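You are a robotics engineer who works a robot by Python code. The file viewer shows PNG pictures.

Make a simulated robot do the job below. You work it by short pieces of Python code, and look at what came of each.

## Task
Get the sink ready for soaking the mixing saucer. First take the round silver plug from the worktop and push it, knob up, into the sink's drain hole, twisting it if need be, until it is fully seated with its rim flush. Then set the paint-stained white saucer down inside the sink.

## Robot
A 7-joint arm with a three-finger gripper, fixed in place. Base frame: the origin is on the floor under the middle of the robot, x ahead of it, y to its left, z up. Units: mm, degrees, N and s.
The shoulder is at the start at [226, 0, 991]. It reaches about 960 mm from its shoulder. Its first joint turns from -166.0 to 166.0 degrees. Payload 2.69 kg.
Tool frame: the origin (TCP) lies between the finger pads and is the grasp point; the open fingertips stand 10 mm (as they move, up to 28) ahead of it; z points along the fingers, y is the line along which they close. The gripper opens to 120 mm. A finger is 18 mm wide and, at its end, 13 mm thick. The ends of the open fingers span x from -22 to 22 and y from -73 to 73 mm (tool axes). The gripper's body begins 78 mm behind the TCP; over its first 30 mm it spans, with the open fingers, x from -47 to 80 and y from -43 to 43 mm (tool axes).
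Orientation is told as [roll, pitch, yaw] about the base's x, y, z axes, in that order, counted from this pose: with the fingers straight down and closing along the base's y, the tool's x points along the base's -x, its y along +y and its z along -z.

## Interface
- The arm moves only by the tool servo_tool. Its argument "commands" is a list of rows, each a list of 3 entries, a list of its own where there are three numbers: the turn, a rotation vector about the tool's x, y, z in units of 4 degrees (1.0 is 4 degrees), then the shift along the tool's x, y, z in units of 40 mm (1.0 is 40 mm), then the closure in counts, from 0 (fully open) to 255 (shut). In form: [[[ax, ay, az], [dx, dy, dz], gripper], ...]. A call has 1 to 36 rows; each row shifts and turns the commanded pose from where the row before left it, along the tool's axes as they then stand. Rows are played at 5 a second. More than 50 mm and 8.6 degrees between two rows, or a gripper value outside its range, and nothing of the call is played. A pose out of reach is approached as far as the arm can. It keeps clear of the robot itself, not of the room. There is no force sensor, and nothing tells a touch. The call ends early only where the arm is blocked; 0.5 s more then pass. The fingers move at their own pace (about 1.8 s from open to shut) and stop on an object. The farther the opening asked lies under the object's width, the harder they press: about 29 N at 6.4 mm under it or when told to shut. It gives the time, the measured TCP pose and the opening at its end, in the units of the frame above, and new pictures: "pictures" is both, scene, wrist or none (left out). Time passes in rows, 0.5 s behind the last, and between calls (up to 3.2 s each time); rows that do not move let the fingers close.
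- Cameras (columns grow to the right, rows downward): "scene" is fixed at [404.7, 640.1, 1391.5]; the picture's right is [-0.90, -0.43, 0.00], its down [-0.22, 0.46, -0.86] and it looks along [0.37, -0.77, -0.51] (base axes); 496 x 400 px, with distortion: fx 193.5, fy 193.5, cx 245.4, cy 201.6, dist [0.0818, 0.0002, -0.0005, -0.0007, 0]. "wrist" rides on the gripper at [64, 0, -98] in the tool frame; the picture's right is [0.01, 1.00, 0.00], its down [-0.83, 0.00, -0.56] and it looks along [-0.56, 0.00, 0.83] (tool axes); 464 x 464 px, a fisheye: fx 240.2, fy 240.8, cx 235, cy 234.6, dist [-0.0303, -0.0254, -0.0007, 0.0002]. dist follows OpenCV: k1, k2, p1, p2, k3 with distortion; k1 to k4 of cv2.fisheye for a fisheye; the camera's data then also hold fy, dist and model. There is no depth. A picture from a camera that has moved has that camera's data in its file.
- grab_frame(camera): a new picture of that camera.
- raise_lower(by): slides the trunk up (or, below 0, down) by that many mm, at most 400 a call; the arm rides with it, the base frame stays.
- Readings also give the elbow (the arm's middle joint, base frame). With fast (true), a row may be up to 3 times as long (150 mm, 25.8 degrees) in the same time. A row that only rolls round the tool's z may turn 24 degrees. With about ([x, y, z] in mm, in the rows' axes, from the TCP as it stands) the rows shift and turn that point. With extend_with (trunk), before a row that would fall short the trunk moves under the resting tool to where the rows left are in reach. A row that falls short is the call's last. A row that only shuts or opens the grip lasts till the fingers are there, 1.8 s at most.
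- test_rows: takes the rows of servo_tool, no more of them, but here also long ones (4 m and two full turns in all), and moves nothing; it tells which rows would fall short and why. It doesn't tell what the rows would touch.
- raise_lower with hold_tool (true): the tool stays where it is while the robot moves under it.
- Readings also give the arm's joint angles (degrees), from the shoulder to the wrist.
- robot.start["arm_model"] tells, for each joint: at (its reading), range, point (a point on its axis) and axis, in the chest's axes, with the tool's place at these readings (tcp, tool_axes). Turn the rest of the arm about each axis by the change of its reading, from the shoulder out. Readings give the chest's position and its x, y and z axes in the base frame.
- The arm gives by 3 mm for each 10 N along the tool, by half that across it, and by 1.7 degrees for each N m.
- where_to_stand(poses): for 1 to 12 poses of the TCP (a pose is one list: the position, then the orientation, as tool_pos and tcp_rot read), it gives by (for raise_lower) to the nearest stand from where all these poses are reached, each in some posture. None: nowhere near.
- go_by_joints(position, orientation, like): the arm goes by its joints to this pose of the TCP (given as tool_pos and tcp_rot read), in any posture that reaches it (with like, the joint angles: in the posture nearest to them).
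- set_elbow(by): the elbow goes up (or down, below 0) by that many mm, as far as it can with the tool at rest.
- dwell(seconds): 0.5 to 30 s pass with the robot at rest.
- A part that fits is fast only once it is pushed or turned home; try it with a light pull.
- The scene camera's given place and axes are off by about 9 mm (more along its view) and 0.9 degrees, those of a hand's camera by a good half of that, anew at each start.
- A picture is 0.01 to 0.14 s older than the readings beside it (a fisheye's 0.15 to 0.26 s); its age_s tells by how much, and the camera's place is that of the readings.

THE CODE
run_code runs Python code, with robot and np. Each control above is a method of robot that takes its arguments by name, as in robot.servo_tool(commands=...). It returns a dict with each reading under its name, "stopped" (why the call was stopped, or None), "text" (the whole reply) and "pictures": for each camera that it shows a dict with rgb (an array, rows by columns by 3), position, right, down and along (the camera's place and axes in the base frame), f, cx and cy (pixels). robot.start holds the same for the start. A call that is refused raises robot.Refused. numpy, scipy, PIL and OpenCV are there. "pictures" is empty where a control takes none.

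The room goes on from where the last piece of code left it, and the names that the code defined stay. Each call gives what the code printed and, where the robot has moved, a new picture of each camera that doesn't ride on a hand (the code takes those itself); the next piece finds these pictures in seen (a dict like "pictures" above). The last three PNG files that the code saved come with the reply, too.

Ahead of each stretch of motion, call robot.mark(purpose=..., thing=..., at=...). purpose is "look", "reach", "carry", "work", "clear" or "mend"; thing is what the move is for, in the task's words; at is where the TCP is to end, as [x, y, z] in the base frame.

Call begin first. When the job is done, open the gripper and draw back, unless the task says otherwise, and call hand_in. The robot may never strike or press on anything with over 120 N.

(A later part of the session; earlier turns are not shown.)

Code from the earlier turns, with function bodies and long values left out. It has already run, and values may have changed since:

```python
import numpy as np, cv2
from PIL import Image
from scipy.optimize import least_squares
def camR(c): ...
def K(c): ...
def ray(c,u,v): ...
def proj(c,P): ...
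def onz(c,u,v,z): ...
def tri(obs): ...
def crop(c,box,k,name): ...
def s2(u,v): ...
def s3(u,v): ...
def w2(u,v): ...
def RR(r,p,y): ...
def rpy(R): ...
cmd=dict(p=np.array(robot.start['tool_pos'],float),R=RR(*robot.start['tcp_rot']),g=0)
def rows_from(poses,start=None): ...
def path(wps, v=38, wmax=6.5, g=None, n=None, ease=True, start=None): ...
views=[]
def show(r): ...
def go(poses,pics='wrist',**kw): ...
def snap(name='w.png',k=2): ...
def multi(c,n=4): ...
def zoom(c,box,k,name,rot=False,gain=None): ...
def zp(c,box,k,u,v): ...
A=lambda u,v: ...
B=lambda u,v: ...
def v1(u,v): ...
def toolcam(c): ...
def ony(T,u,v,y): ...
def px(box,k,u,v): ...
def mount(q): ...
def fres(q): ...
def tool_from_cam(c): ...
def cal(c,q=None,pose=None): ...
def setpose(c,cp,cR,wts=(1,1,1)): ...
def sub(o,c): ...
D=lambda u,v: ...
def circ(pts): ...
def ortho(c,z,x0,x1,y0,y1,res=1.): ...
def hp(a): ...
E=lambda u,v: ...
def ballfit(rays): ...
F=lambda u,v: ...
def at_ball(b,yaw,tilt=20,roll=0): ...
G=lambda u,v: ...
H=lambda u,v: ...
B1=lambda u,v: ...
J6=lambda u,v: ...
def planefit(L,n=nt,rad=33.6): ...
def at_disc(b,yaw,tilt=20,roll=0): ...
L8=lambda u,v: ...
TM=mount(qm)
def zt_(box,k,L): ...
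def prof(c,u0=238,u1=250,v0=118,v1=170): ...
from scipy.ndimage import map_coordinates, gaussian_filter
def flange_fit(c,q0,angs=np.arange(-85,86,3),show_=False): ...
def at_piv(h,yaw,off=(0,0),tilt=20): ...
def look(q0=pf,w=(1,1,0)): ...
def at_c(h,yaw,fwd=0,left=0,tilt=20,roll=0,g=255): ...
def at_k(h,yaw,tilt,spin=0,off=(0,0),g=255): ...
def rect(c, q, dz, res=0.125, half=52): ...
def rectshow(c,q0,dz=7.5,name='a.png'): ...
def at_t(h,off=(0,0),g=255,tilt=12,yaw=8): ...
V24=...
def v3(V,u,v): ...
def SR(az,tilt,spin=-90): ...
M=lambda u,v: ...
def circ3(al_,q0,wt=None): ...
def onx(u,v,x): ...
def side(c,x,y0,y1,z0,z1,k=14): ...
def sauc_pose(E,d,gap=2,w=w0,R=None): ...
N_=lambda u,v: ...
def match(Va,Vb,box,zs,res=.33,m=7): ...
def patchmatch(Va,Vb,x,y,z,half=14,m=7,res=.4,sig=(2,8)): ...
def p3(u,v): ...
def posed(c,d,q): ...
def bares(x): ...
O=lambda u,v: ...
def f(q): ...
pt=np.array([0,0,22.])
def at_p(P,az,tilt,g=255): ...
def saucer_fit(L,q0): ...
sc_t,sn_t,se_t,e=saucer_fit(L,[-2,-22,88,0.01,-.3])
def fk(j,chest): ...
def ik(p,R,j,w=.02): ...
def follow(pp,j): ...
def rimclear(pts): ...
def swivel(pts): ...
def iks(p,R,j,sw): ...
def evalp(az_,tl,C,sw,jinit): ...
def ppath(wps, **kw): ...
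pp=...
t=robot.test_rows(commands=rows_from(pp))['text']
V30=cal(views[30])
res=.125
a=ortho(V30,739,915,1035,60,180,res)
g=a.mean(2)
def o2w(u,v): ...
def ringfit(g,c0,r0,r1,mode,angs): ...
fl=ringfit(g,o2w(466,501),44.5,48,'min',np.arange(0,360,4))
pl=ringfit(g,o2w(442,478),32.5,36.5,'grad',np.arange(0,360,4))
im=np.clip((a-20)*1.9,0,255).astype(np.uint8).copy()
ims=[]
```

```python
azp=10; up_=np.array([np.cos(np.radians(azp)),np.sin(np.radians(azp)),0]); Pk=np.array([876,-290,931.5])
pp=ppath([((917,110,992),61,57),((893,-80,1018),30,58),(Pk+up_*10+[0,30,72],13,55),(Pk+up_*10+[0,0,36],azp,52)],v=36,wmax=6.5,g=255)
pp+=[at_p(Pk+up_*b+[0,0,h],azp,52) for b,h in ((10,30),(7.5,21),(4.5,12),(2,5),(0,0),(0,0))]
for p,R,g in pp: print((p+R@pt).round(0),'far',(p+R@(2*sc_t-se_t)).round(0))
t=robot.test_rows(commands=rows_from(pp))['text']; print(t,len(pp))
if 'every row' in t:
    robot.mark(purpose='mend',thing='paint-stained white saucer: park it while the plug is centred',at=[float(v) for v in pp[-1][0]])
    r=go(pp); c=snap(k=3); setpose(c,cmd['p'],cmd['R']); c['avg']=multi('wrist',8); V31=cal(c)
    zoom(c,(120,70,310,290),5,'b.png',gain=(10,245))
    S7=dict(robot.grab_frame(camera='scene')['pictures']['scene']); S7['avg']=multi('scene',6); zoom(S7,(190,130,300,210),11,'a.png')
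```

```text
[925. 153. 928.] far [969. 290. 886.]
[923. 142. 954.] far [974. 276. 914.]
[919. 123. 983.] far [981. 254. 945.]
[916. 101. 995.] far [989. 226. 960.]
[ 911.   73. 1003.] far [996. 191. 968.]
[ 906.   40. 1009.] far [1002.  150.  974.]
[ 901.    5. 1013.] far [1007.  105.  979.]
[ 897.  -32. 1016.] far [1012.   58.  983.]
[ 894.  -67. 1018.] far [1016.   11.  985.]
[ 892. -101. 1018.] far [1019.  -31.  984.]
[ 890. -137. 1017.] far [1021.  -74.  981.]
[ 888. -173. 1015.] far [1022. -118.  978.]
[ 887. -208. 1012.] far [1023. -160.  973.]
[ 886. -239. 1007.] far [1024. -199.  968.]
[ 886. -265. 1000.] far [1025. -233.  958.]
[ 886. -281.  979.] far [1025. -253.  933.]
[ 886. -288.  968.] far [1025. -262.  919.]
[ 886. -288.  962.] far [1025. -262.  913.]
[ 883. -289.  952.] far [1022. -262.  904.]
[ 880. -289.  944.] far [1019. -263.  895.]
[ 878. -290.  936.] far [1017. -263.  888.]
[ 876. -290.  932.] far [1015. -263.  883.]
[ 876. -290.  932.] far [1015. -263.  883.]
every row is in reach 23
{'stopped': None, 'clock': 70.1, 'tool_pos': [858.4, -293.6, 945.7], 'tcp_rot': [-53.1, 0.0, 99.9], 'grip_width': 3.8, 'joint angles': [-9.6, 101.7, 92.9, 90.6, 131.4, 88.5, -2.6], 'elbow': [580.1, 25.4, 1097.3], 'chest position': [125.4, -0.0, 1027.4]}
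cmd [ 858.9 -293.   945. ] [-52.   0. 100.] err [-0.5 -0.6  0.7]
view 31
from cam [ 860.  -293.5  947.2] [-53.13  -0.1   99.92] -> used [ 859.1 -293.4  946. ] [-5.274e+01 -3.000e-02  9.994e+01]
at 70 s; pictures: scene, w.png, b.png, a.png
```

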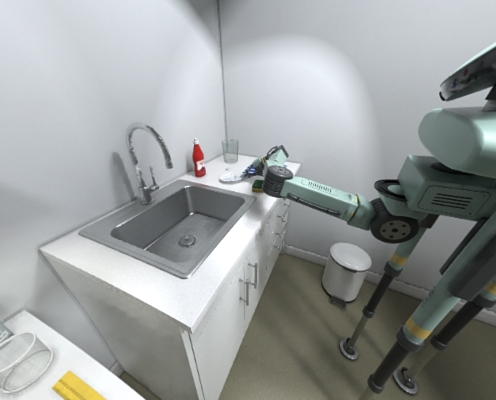

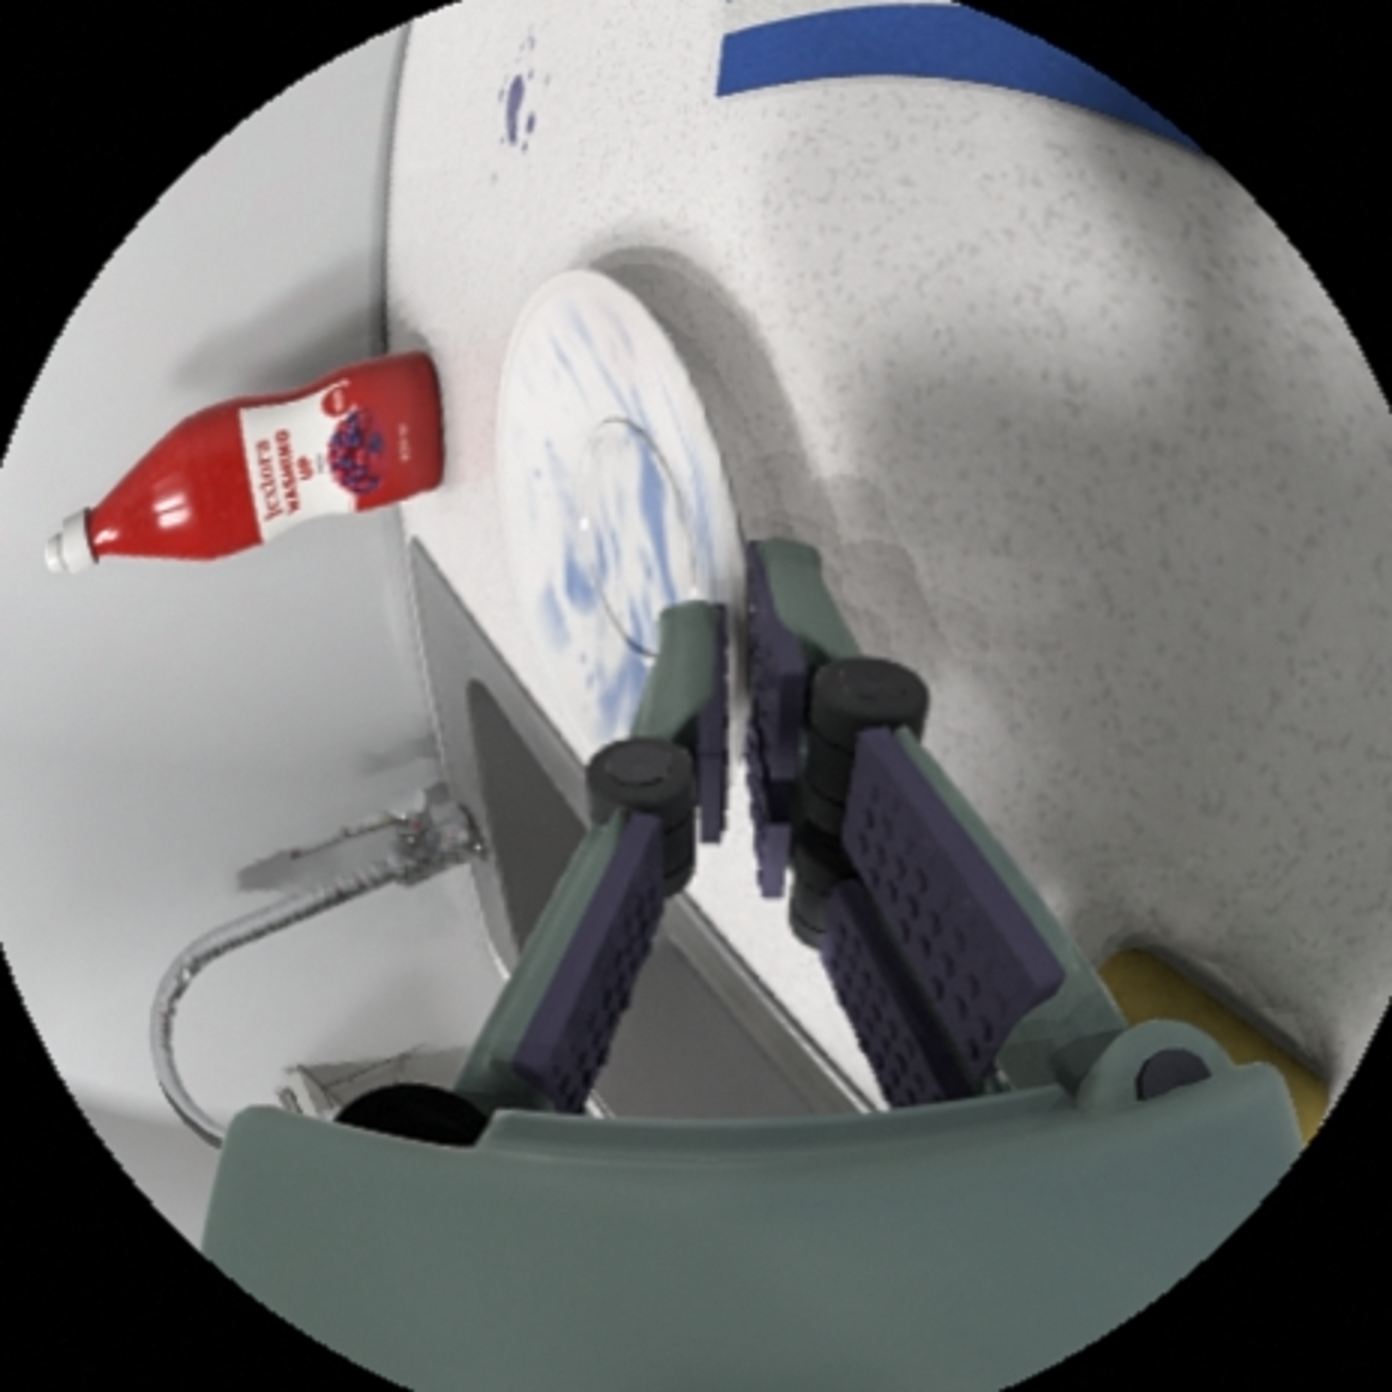

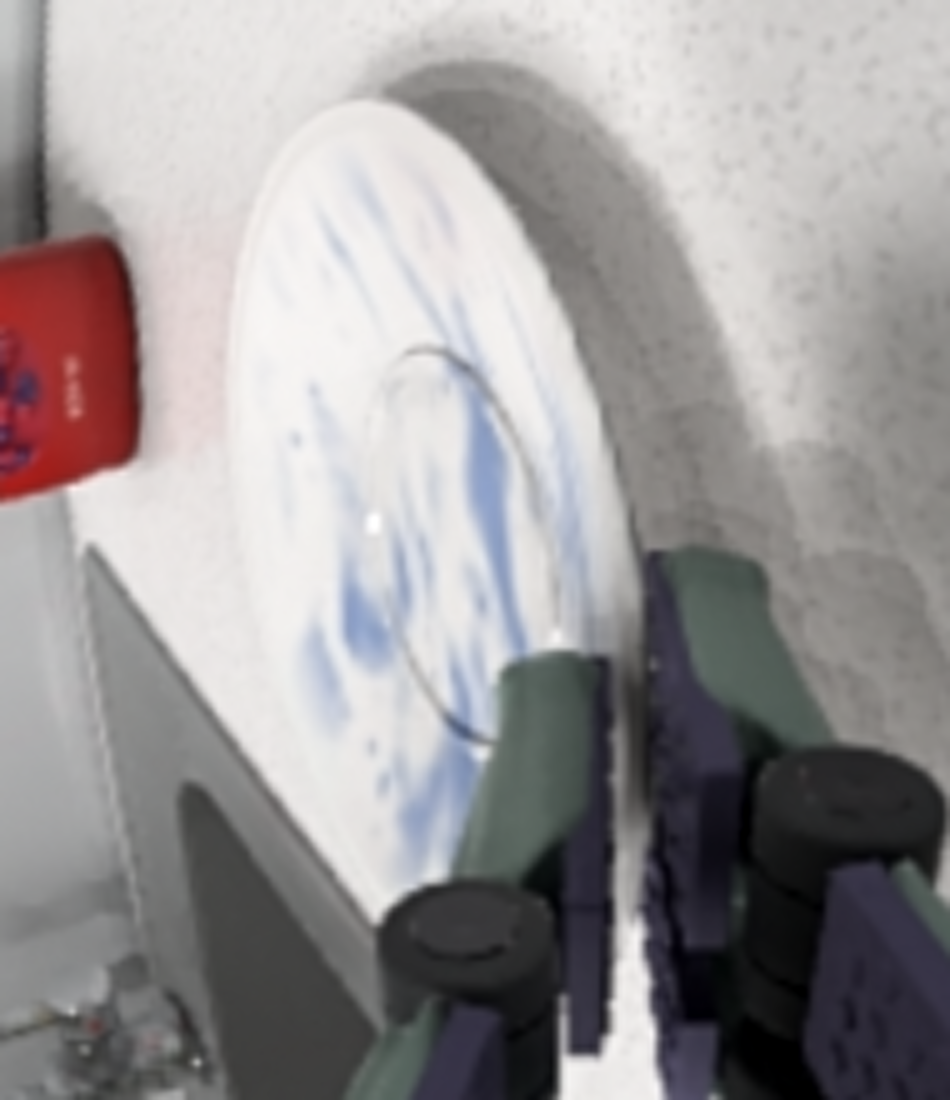

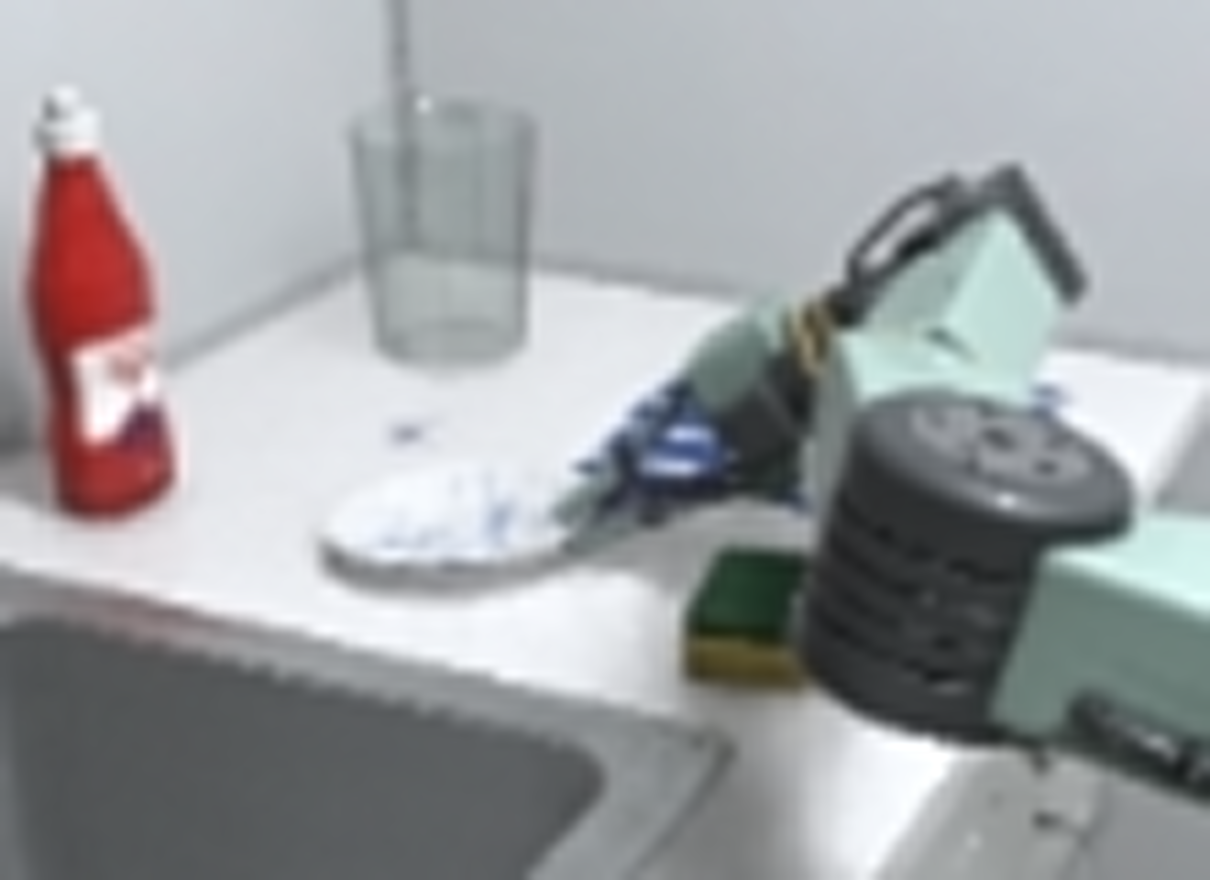

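```python
L=[zp(TM,(120,70),5,*a) for a in [(365,100),(420,120),(490,190),(555,300),(605,420),(638,550),(310,120),(262,185),(235,290),(230,420),(248,560),(285,720),(340,860)]]
c_t,n_t,e_t,e=saucer_fit(L,[-2,-42,80,0.01,-.7]); print(c_t,n_t,e_t,e,'world n',(views[31]['R']@n_t).round(3),'centre',(views[31]['p']+views[31]['R']@c_t).round(1))
Rp=cmd['R']; p0=cmd['p'].copy()
pp=[(p0+Rp@[0,-1,0],Rp,232),(p0+Rp@[0,-2.5,0],Rp,212),(p0+Rp@[0,-2.5,0],Rp,212),(p0+Rp@[0,-3,-5],Rp,208),(p0+Rp@[0,-4,-16],Rp,200),(p0+Rp@[0,-8,-32],Rp,190)]
robot.mark(purpose='clear',thing='paint-stained white saucer',at=[float(v) for v in pp[-1][0]])
r=go(pp); c=snap(k=3); setpose(c,cmd['p'],cmd['R']); c['avg']=multi('wrist',8); V32=cal(c)
zoom(c,(120,70,310,290),5,'b.png',gain=(10,245))
```

```text
[ -2.6 -37.1  72.7] [ 0.005 -0.851 -0.526] [-2.8  2.8  8.1] [0.3 0.1 0.4 0.3 0.6 0.6 0.  0.2 0.1 0.1 0.5 0.  0.3 1.9] world n [0.096 0.011 0.996] centre [ 937.8 -276.9  931.5]
{'stopped': None, 'clock': 71.9, 'tool_pos': [838.2, -297.0, 969.3], 'tcp_rot': [-51.9, -0.1, 99.9], 'grip_width': 30.4, 'joint angles': [-9.8, 103.8, 90.5, 92.7, 128.1, 91.4, -2.4], 'elbow': [576.5, 26.6, 1115.1], 'chest position': [125.5, -0.1, 1027.4]}
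cmd [ 838.9 -296.5  971. ] [-52.   0. 100.] err [-0.7 -0.5 -1.7]
view 32
from cam [ 839.1 -297.9  969. ] [-51.84  -0.17  99.88] -> used [ 838.8 -297.1  969.8] [-5.191e+01 -9.000e-02  9.993e+01]
at 72 s; pictures: scene, w.png, b.png
```

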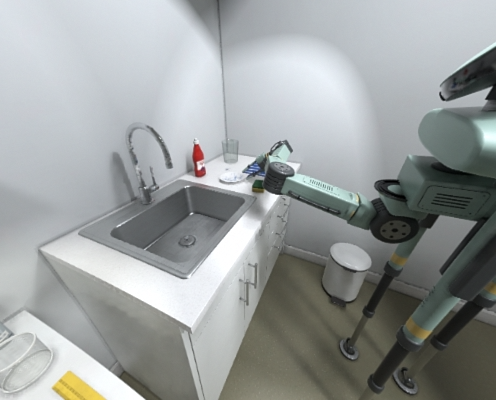

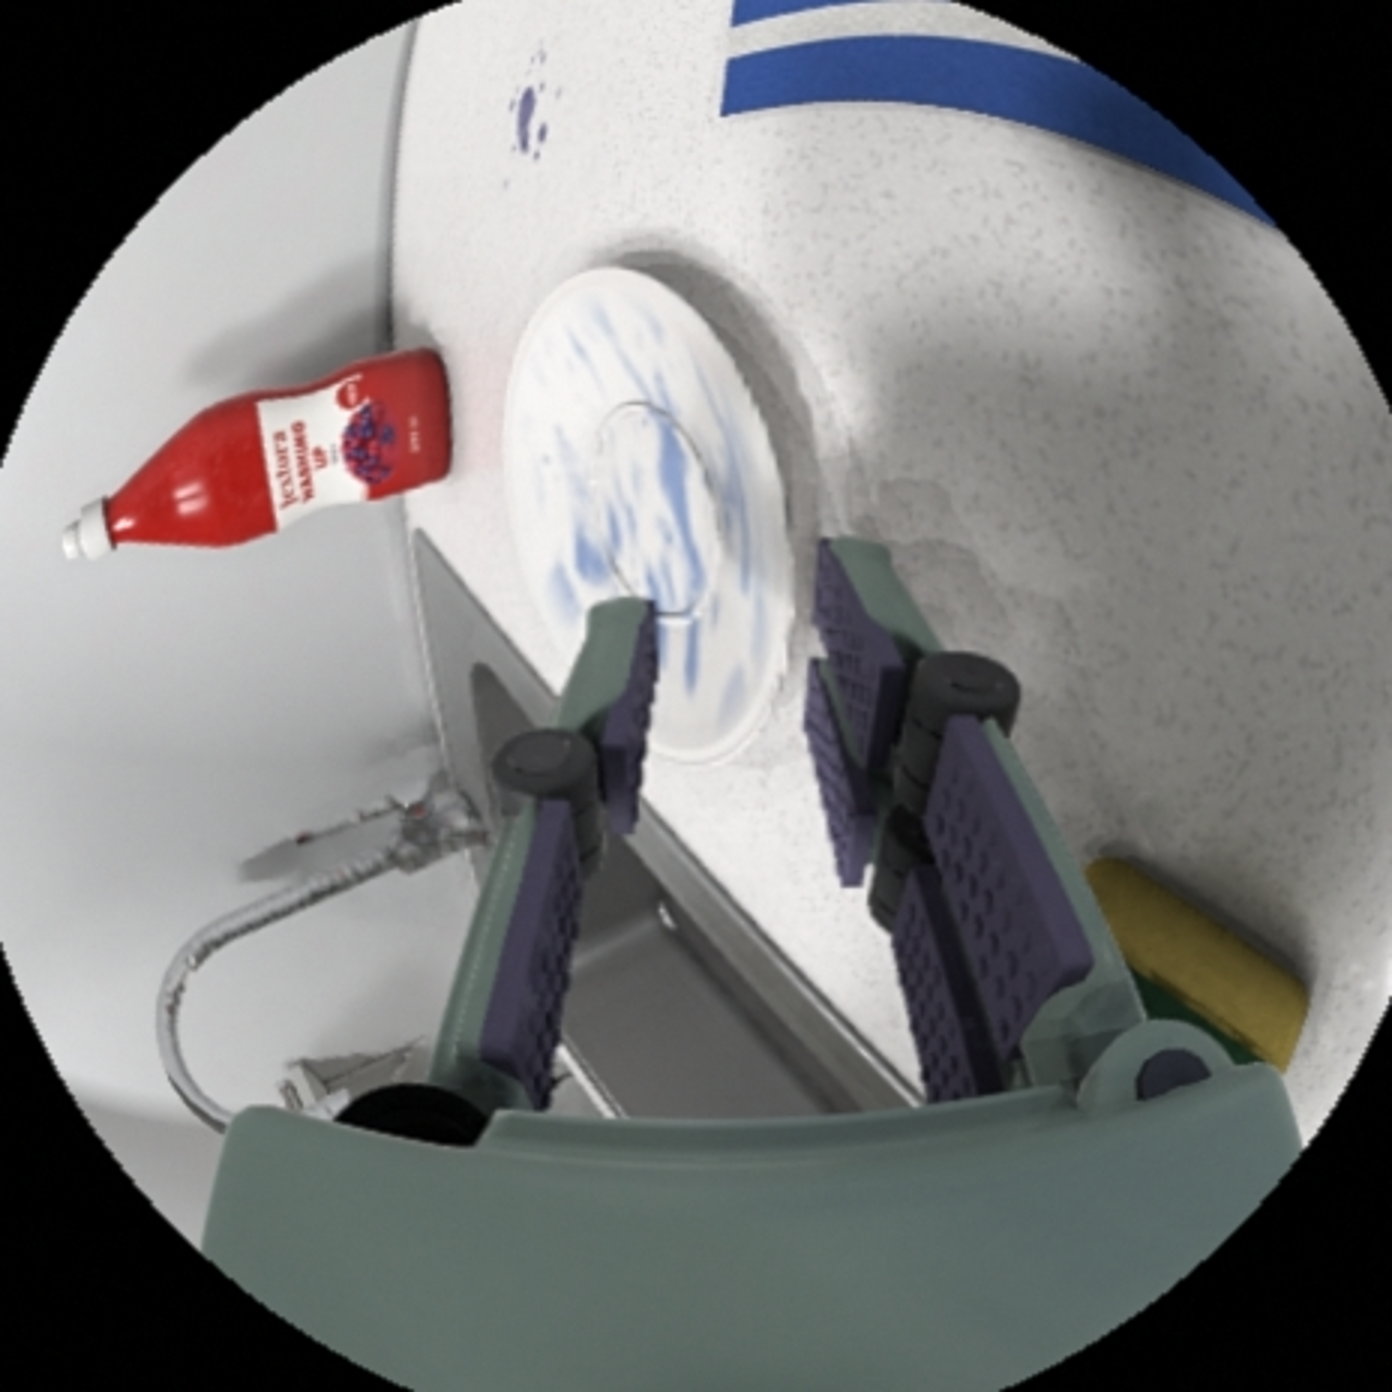

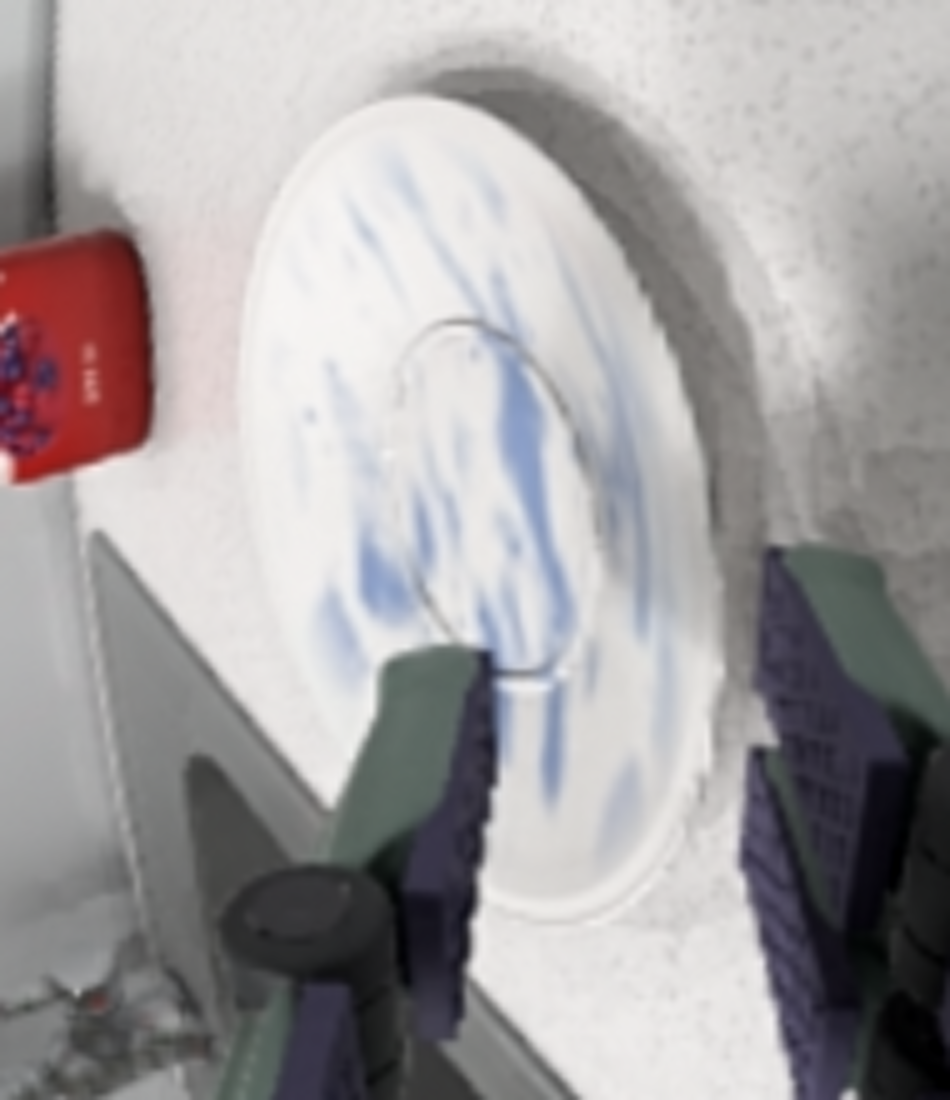

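```python
sc=robot.grab_frame(camera='scene')['pictures']['scene']
Image.fromarray(cv2.resize(sc['rgb'],None,fx=2.5,fy=2.5,interpolation=cv2.INTER_CUBIC)).save('s.png')
c=views[30]
print([k for k in c.keys()])
print(c['p'],rpy(c['R']))
zoom(c,(0,0,464,464),2,'v30.png')
V=cal(c)
res=.125
o=ortho(V,740,915,1035,60,180,res)
Image.fromarray(np.clip(o,0,255).astype(np.uint8)).save('o30.png')
for i,v in enumerate(views):
    print(i, v['tp'].round(0), rpy(v['tR']).round(0))
```

```text
['position', 'right', 'down', 'along', 'f', 'cx', 'cy', 'fy', 'dist', 'model', 'age_s', 'rgb', 'tp', 'tR', 'p', 'R', 'avg']
[921.99337693 141.2039331  927.29292325] [-5.37933793e+01 -3.71966402e-02  1.62898155e+02]
0 [ 346. -405. 1143.] [-0.  0.  0.]
1 [ 872. -205. 1048.] [ -0. -25. -14.]
2 [ 968. -192.  994.] [  0. -25. -14.]
3 [ 968. -192.  994.] [  0. -25. -14.]
4 [ 968. -192.  994.] [  0. -25. -14.]
5 [ 943. -257.  956.] [ -0. -20. -20.]
6 [ 943. -259.  953.] [ -0. -20. -20.]
7 [952.  74. 835.] [ -0. -20.   6.]
8 [968. 120. 791.] [  0. -20.   8.]
9 [967. 118. 783.] [  0. -21.   8.]
10 [969. 121. 780.] [  1. -21.  35.]
11 [965. 117. 780.] [  0. -20.   9.]
12 [966. 119. 785.] [  0. -20.   8.]
13 [967. 118. 780.] [  0. -20.   8.]
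14 [970. 116. 780.] [  0. -20.  60.]
15 [965. 120. 780.] [  1. -20.  -7.]
16 [966. 121. 782.] [ -0. -20.  -6.]
17 [966. 120. 782.] [  0. -15.  -0.]
18 [970. 121. 779.] [  7.  -8. -32.]
19 [973. 114. 780.] [ -4. -10.  25.]
20 [970. 120. 780.] [  0. -11.   8.]
21 [970. 120. 785.] [ -0. -15.   8.]
22 [968. 120. 795.] [ -0. -12.   8.]
23 [968. 119. 794.] [  0. -13.   8.]
24 [905.  10. 894.] [ -9. -20.  22.]
25 [ 722. -478. 1029.] [-45.   0.  50.]
26 [ 767. -559.  970.] [-42.   0.  45.]
27 [ 782. -573.  948.] [-42.   0.  45.]
28 [ 784. -575.  948.] [-43.   0.  45.]
29 [ 770. -561. 1013.] [-60.   0.  45.]
30 [923. 142. 927.] [-54.  -0. 163.]
31 [ 858. -294.  946.] [-53.   0. 100.]
32 [ 838. -297.  969.] [-52.  -0. 100.]
at 72 s; pictures: s.png, v30.png, o30.png
```

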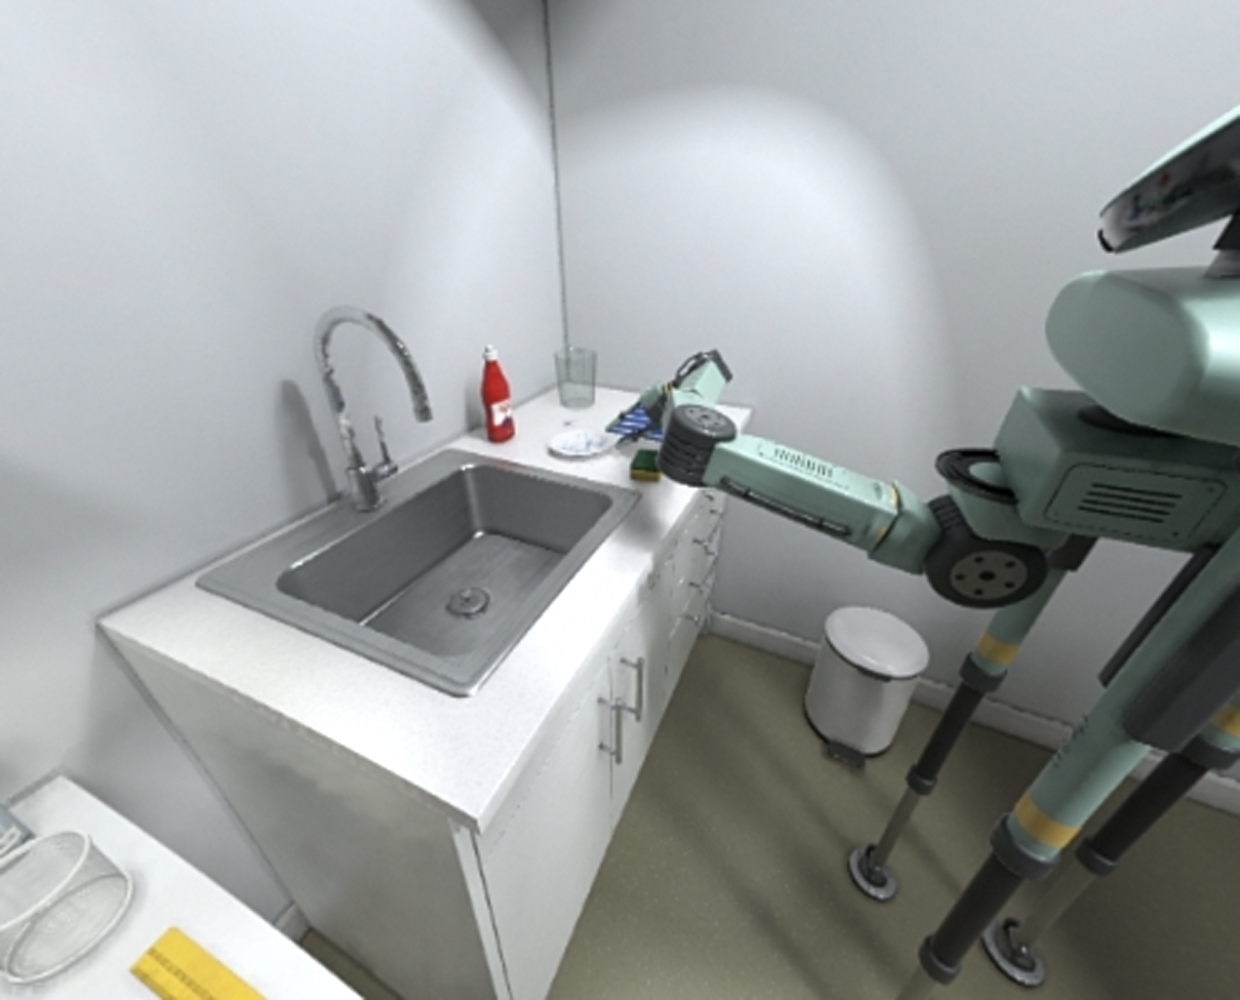

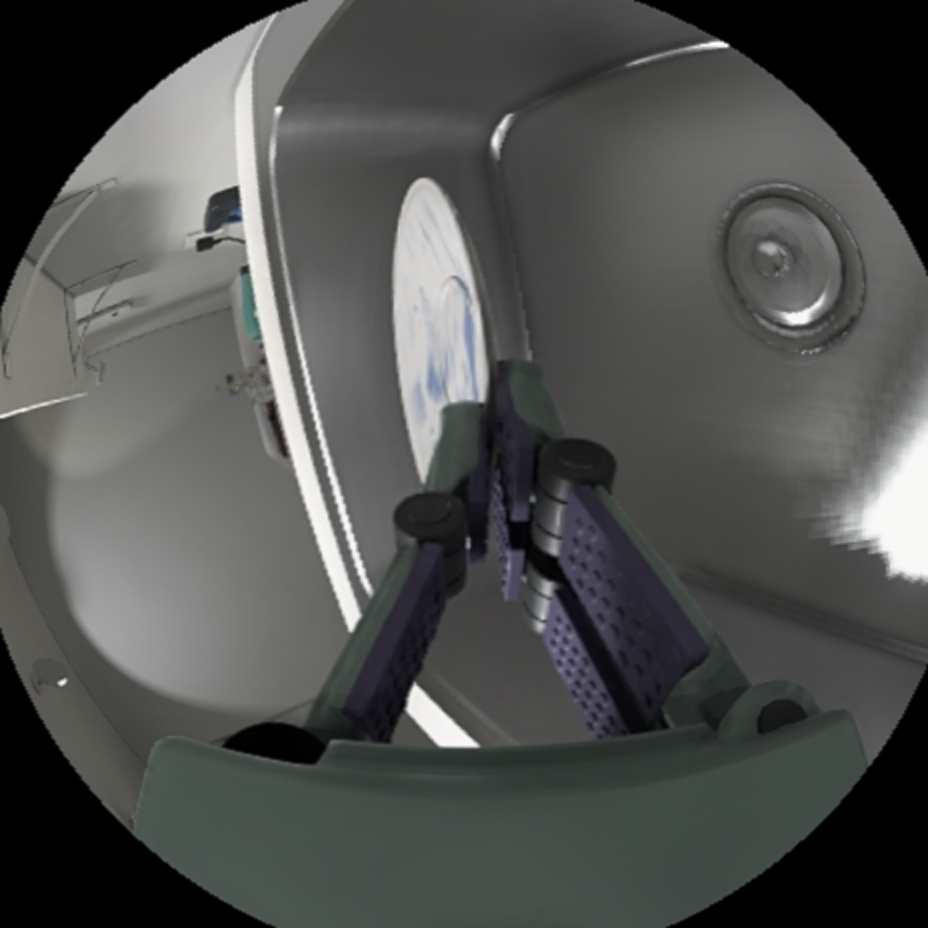

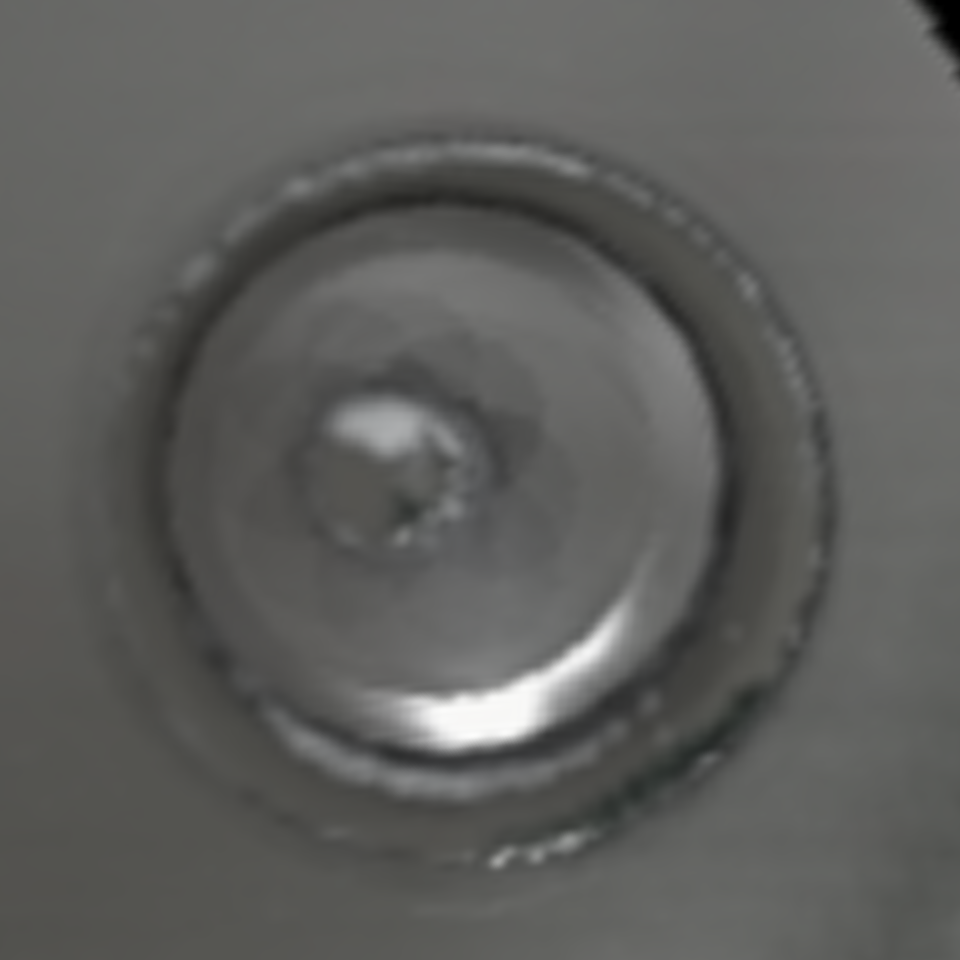

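```python
def tile(ids,name,k=1.0,cols=3):
    ims=[cv2.resize(np.clip(views[i].get('avg',views[i]['rgb']),0,255).astype(np.uint8),None,fx=k,fy=k,interpolation=cv2.INTER_CUBIC) for i in ids]
    while len(ims)%cols: ims.append(np.zeros_like(ims[0]))
    Image.fromarray(np.vstack([np.hstack(ims[i:i+cols]) for i in range(0,len(ims),cols)])).save(name)
tile([1,2,5,6],'t1.png',1.5,2)
zoom(views[7],(0,0,464,464),2.5,'t2.png')
s8=multi('scene',8)
zoom(dict(rgb=s8),(180,125,300,205),10,'t3.png')
```

```text
at 72 s; pictures: t1.png, t2.png, t3.png
```

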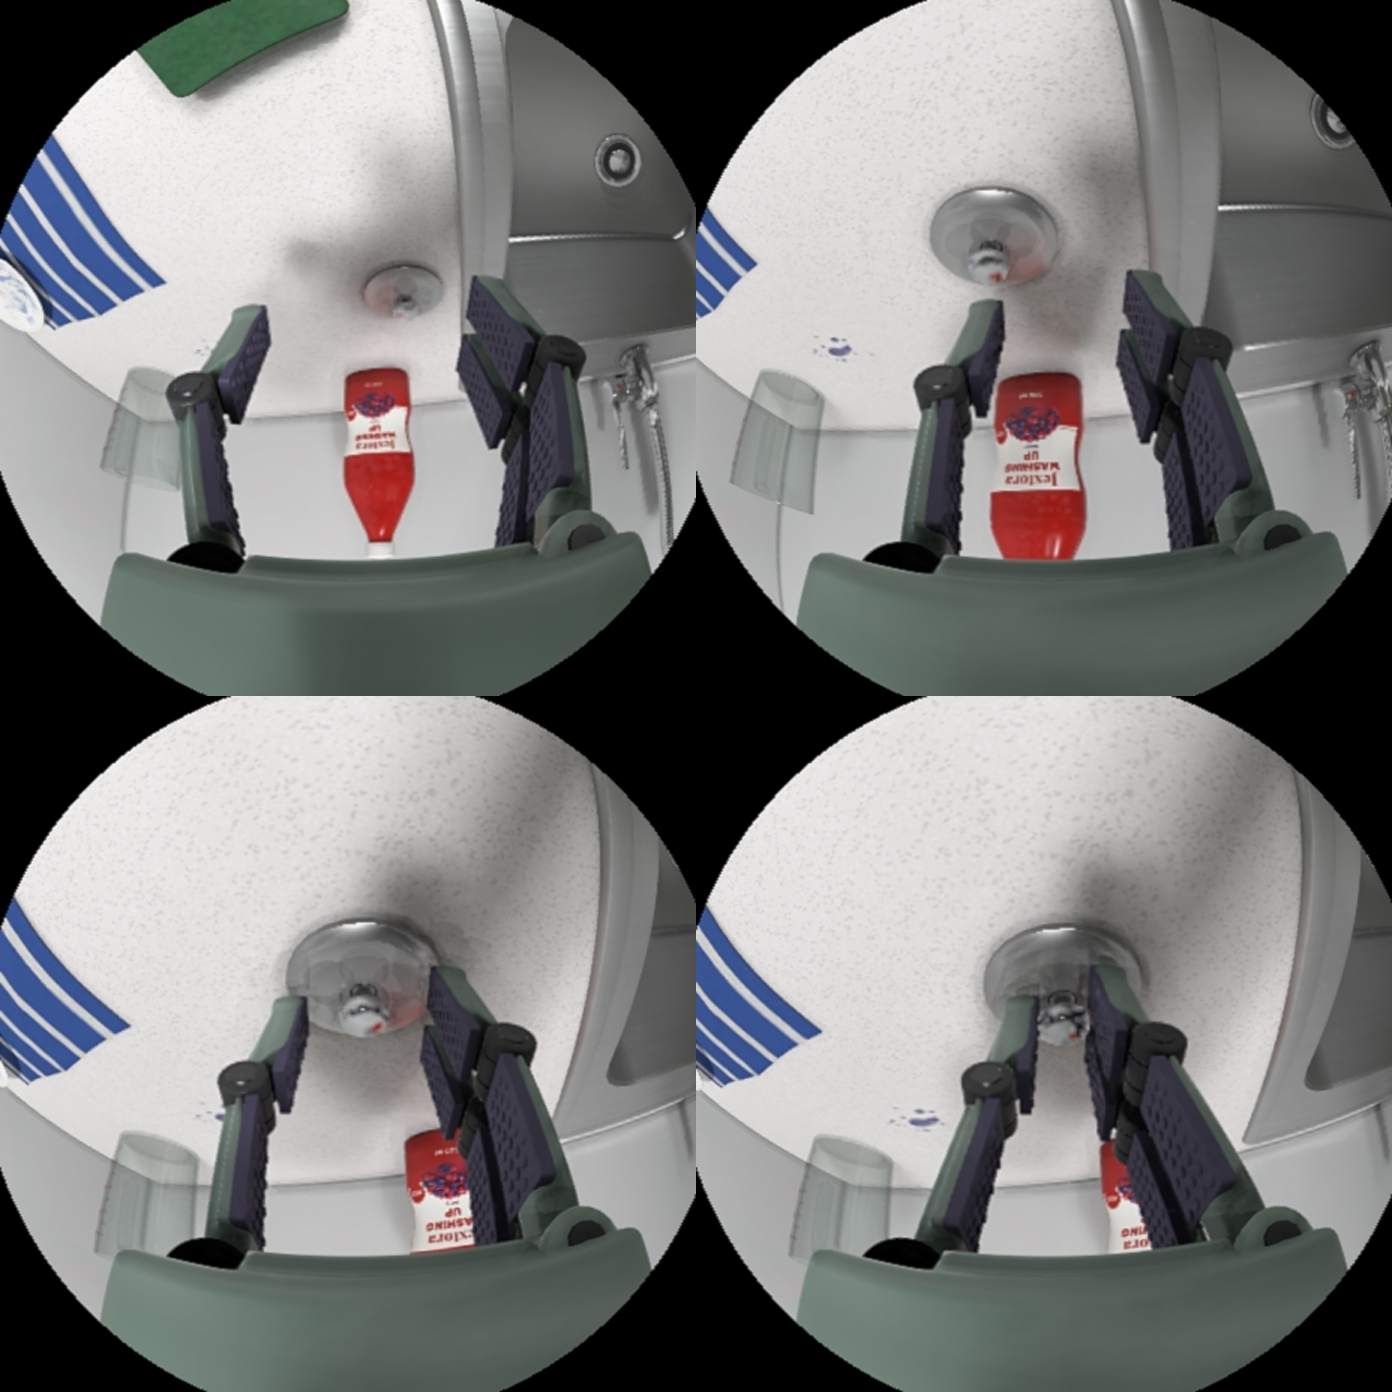

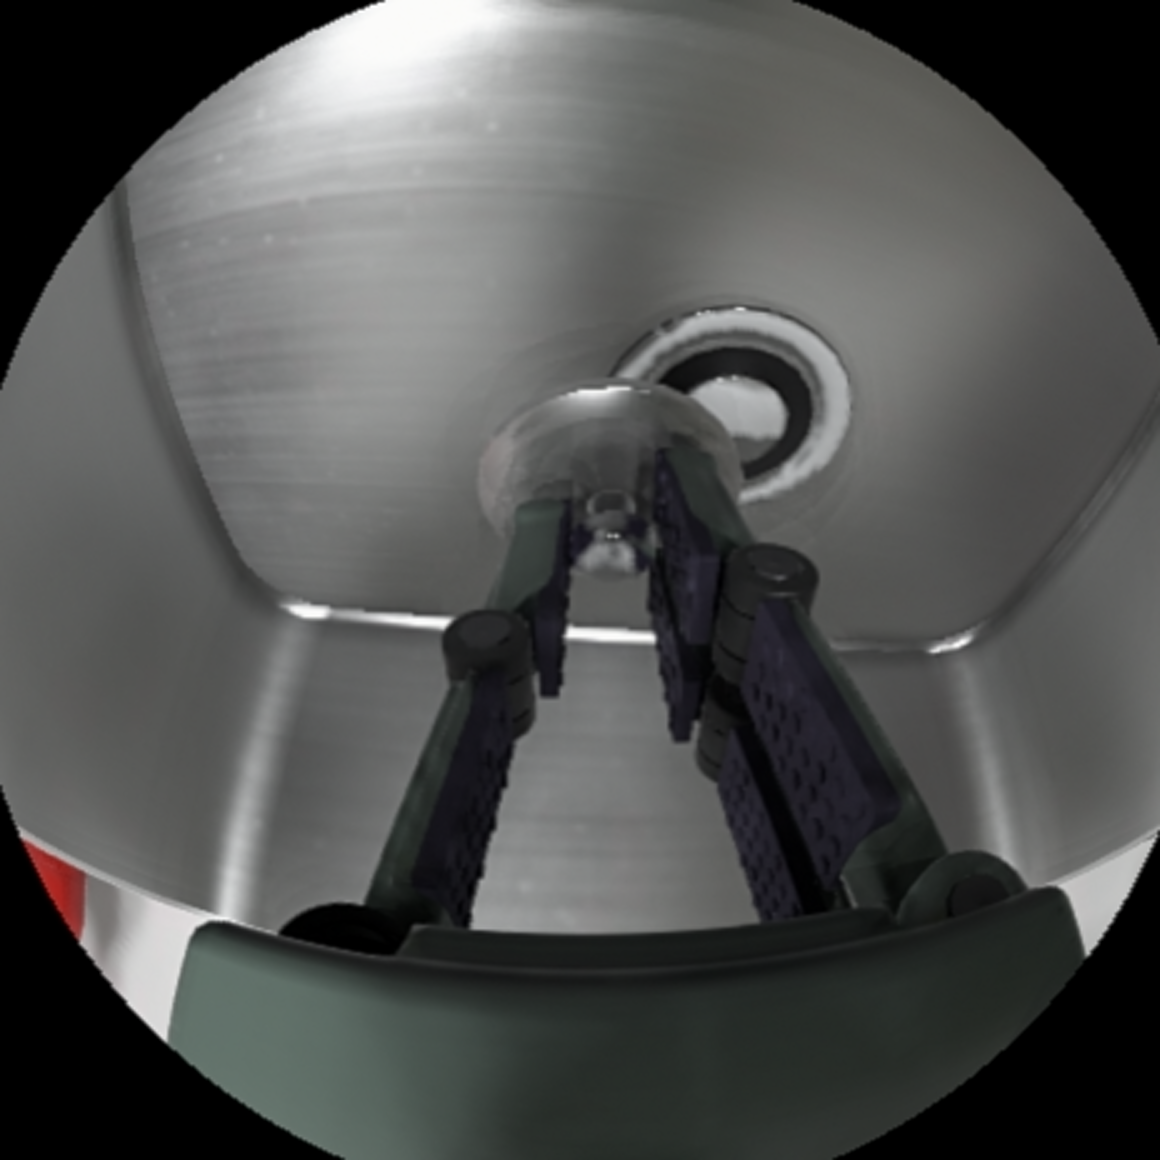

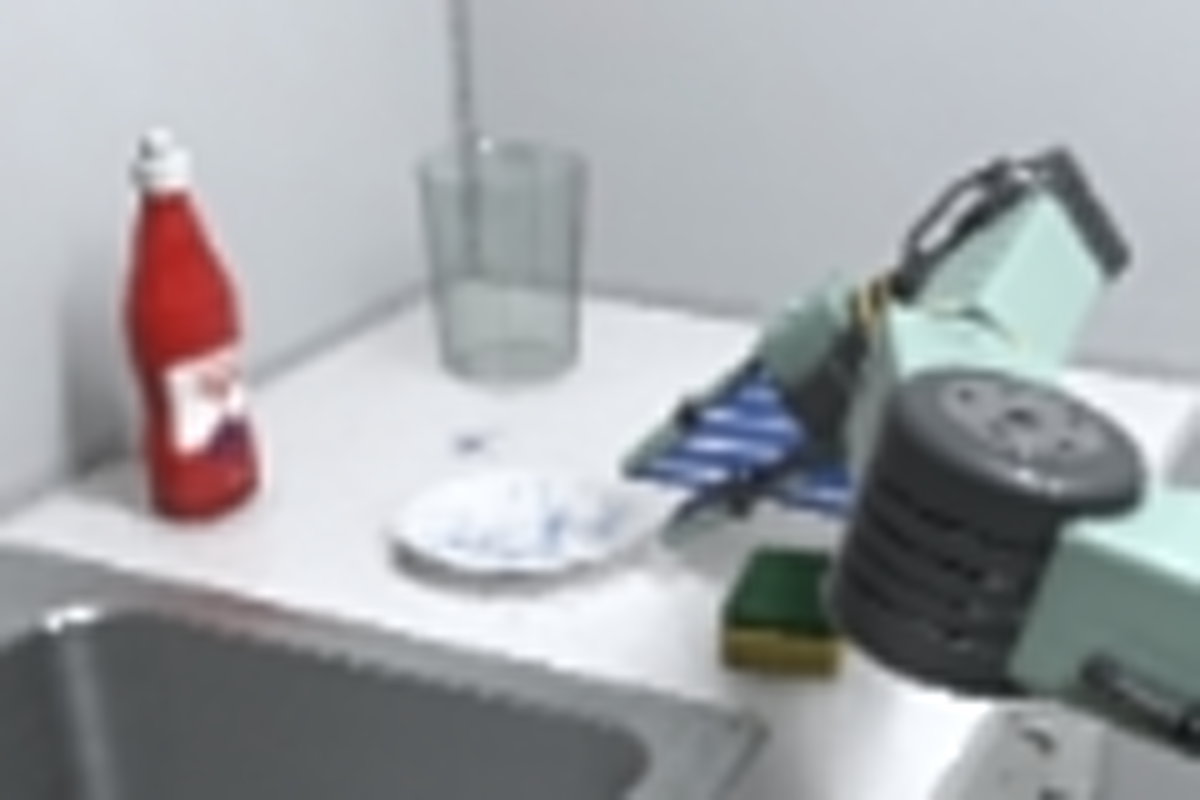

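```python
V7=cal(views[7]) if 'p' in views[7] else views[7]
o=ortho(V7,738.5,915,1035,60,180,.125)
Image.fromarray(np.clip(o,0,255).astype(np.uint8)).save('o7.png')
zoom(views[2],(140,110,260,210),9,'p2.png')
zoom(views[7],(180,105,355,240),7,'p7.png')
wps=[((846,-268,1000),SR(10,48,-100)),((880,-125,1010),SR(9,34,-140)),((922,5,955),SR(8,23,-173)),((950,95,865),SR(8,20,-180)),((962,119,815),SR(8,20,-180))]
P1=path(wps,v=40,wmax=7.5,g=155)
print(len(P1))
t=robot.test_rows(commands=rows_from(P1)); print(t['text'])
print(robot.start['arm_model'])
```

```text
19
every row is in reach
{'at': [18.43, 123.76, 61.68, 86.56, 53.96, 115.16, 57.84], 'range': [[-164.0, 164.0], [-66.0, 124.0], [-147.0, 147.0], [2.0, 147.0], [-164.0, 164.0], [-115.0, 115.0], [-172.0, 172.0]], 'point': [[100.0, 0.0, 100.0], [100.0, 0.0, 0.0], [185.2, -28.4, 60.0], [365.3, -121.2, 214.0], [338.9, -217.1, 281.9], [221.3, -404.7, 386.5], [221.2, -404.7, 316.5]], 'axis': [[0.0, 0.0, -1.0], [-0.3162, -0.9487, 0.0], [0.7887, -0.2629, 0.5557], [0.3141, -0.6048, -0.7319], [-0.4801, -0.7662, 0.4271], [0.8471, -0.5315, -0.0012], [-0.0022, -0.0011, -1.0]], 'slides': [False, False, False, False, False, False, False], 'tcp': [220.8, -404.9, 151.1], 'tool_axes': [[-1.0, -0.0009, 0.0022], [-0.0009, 1.0, -0.0011], [-0.0022, -0.0011, -1.0]]}
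at 72 s; pictures: scene, o7.png, p2.png, p7.png
```

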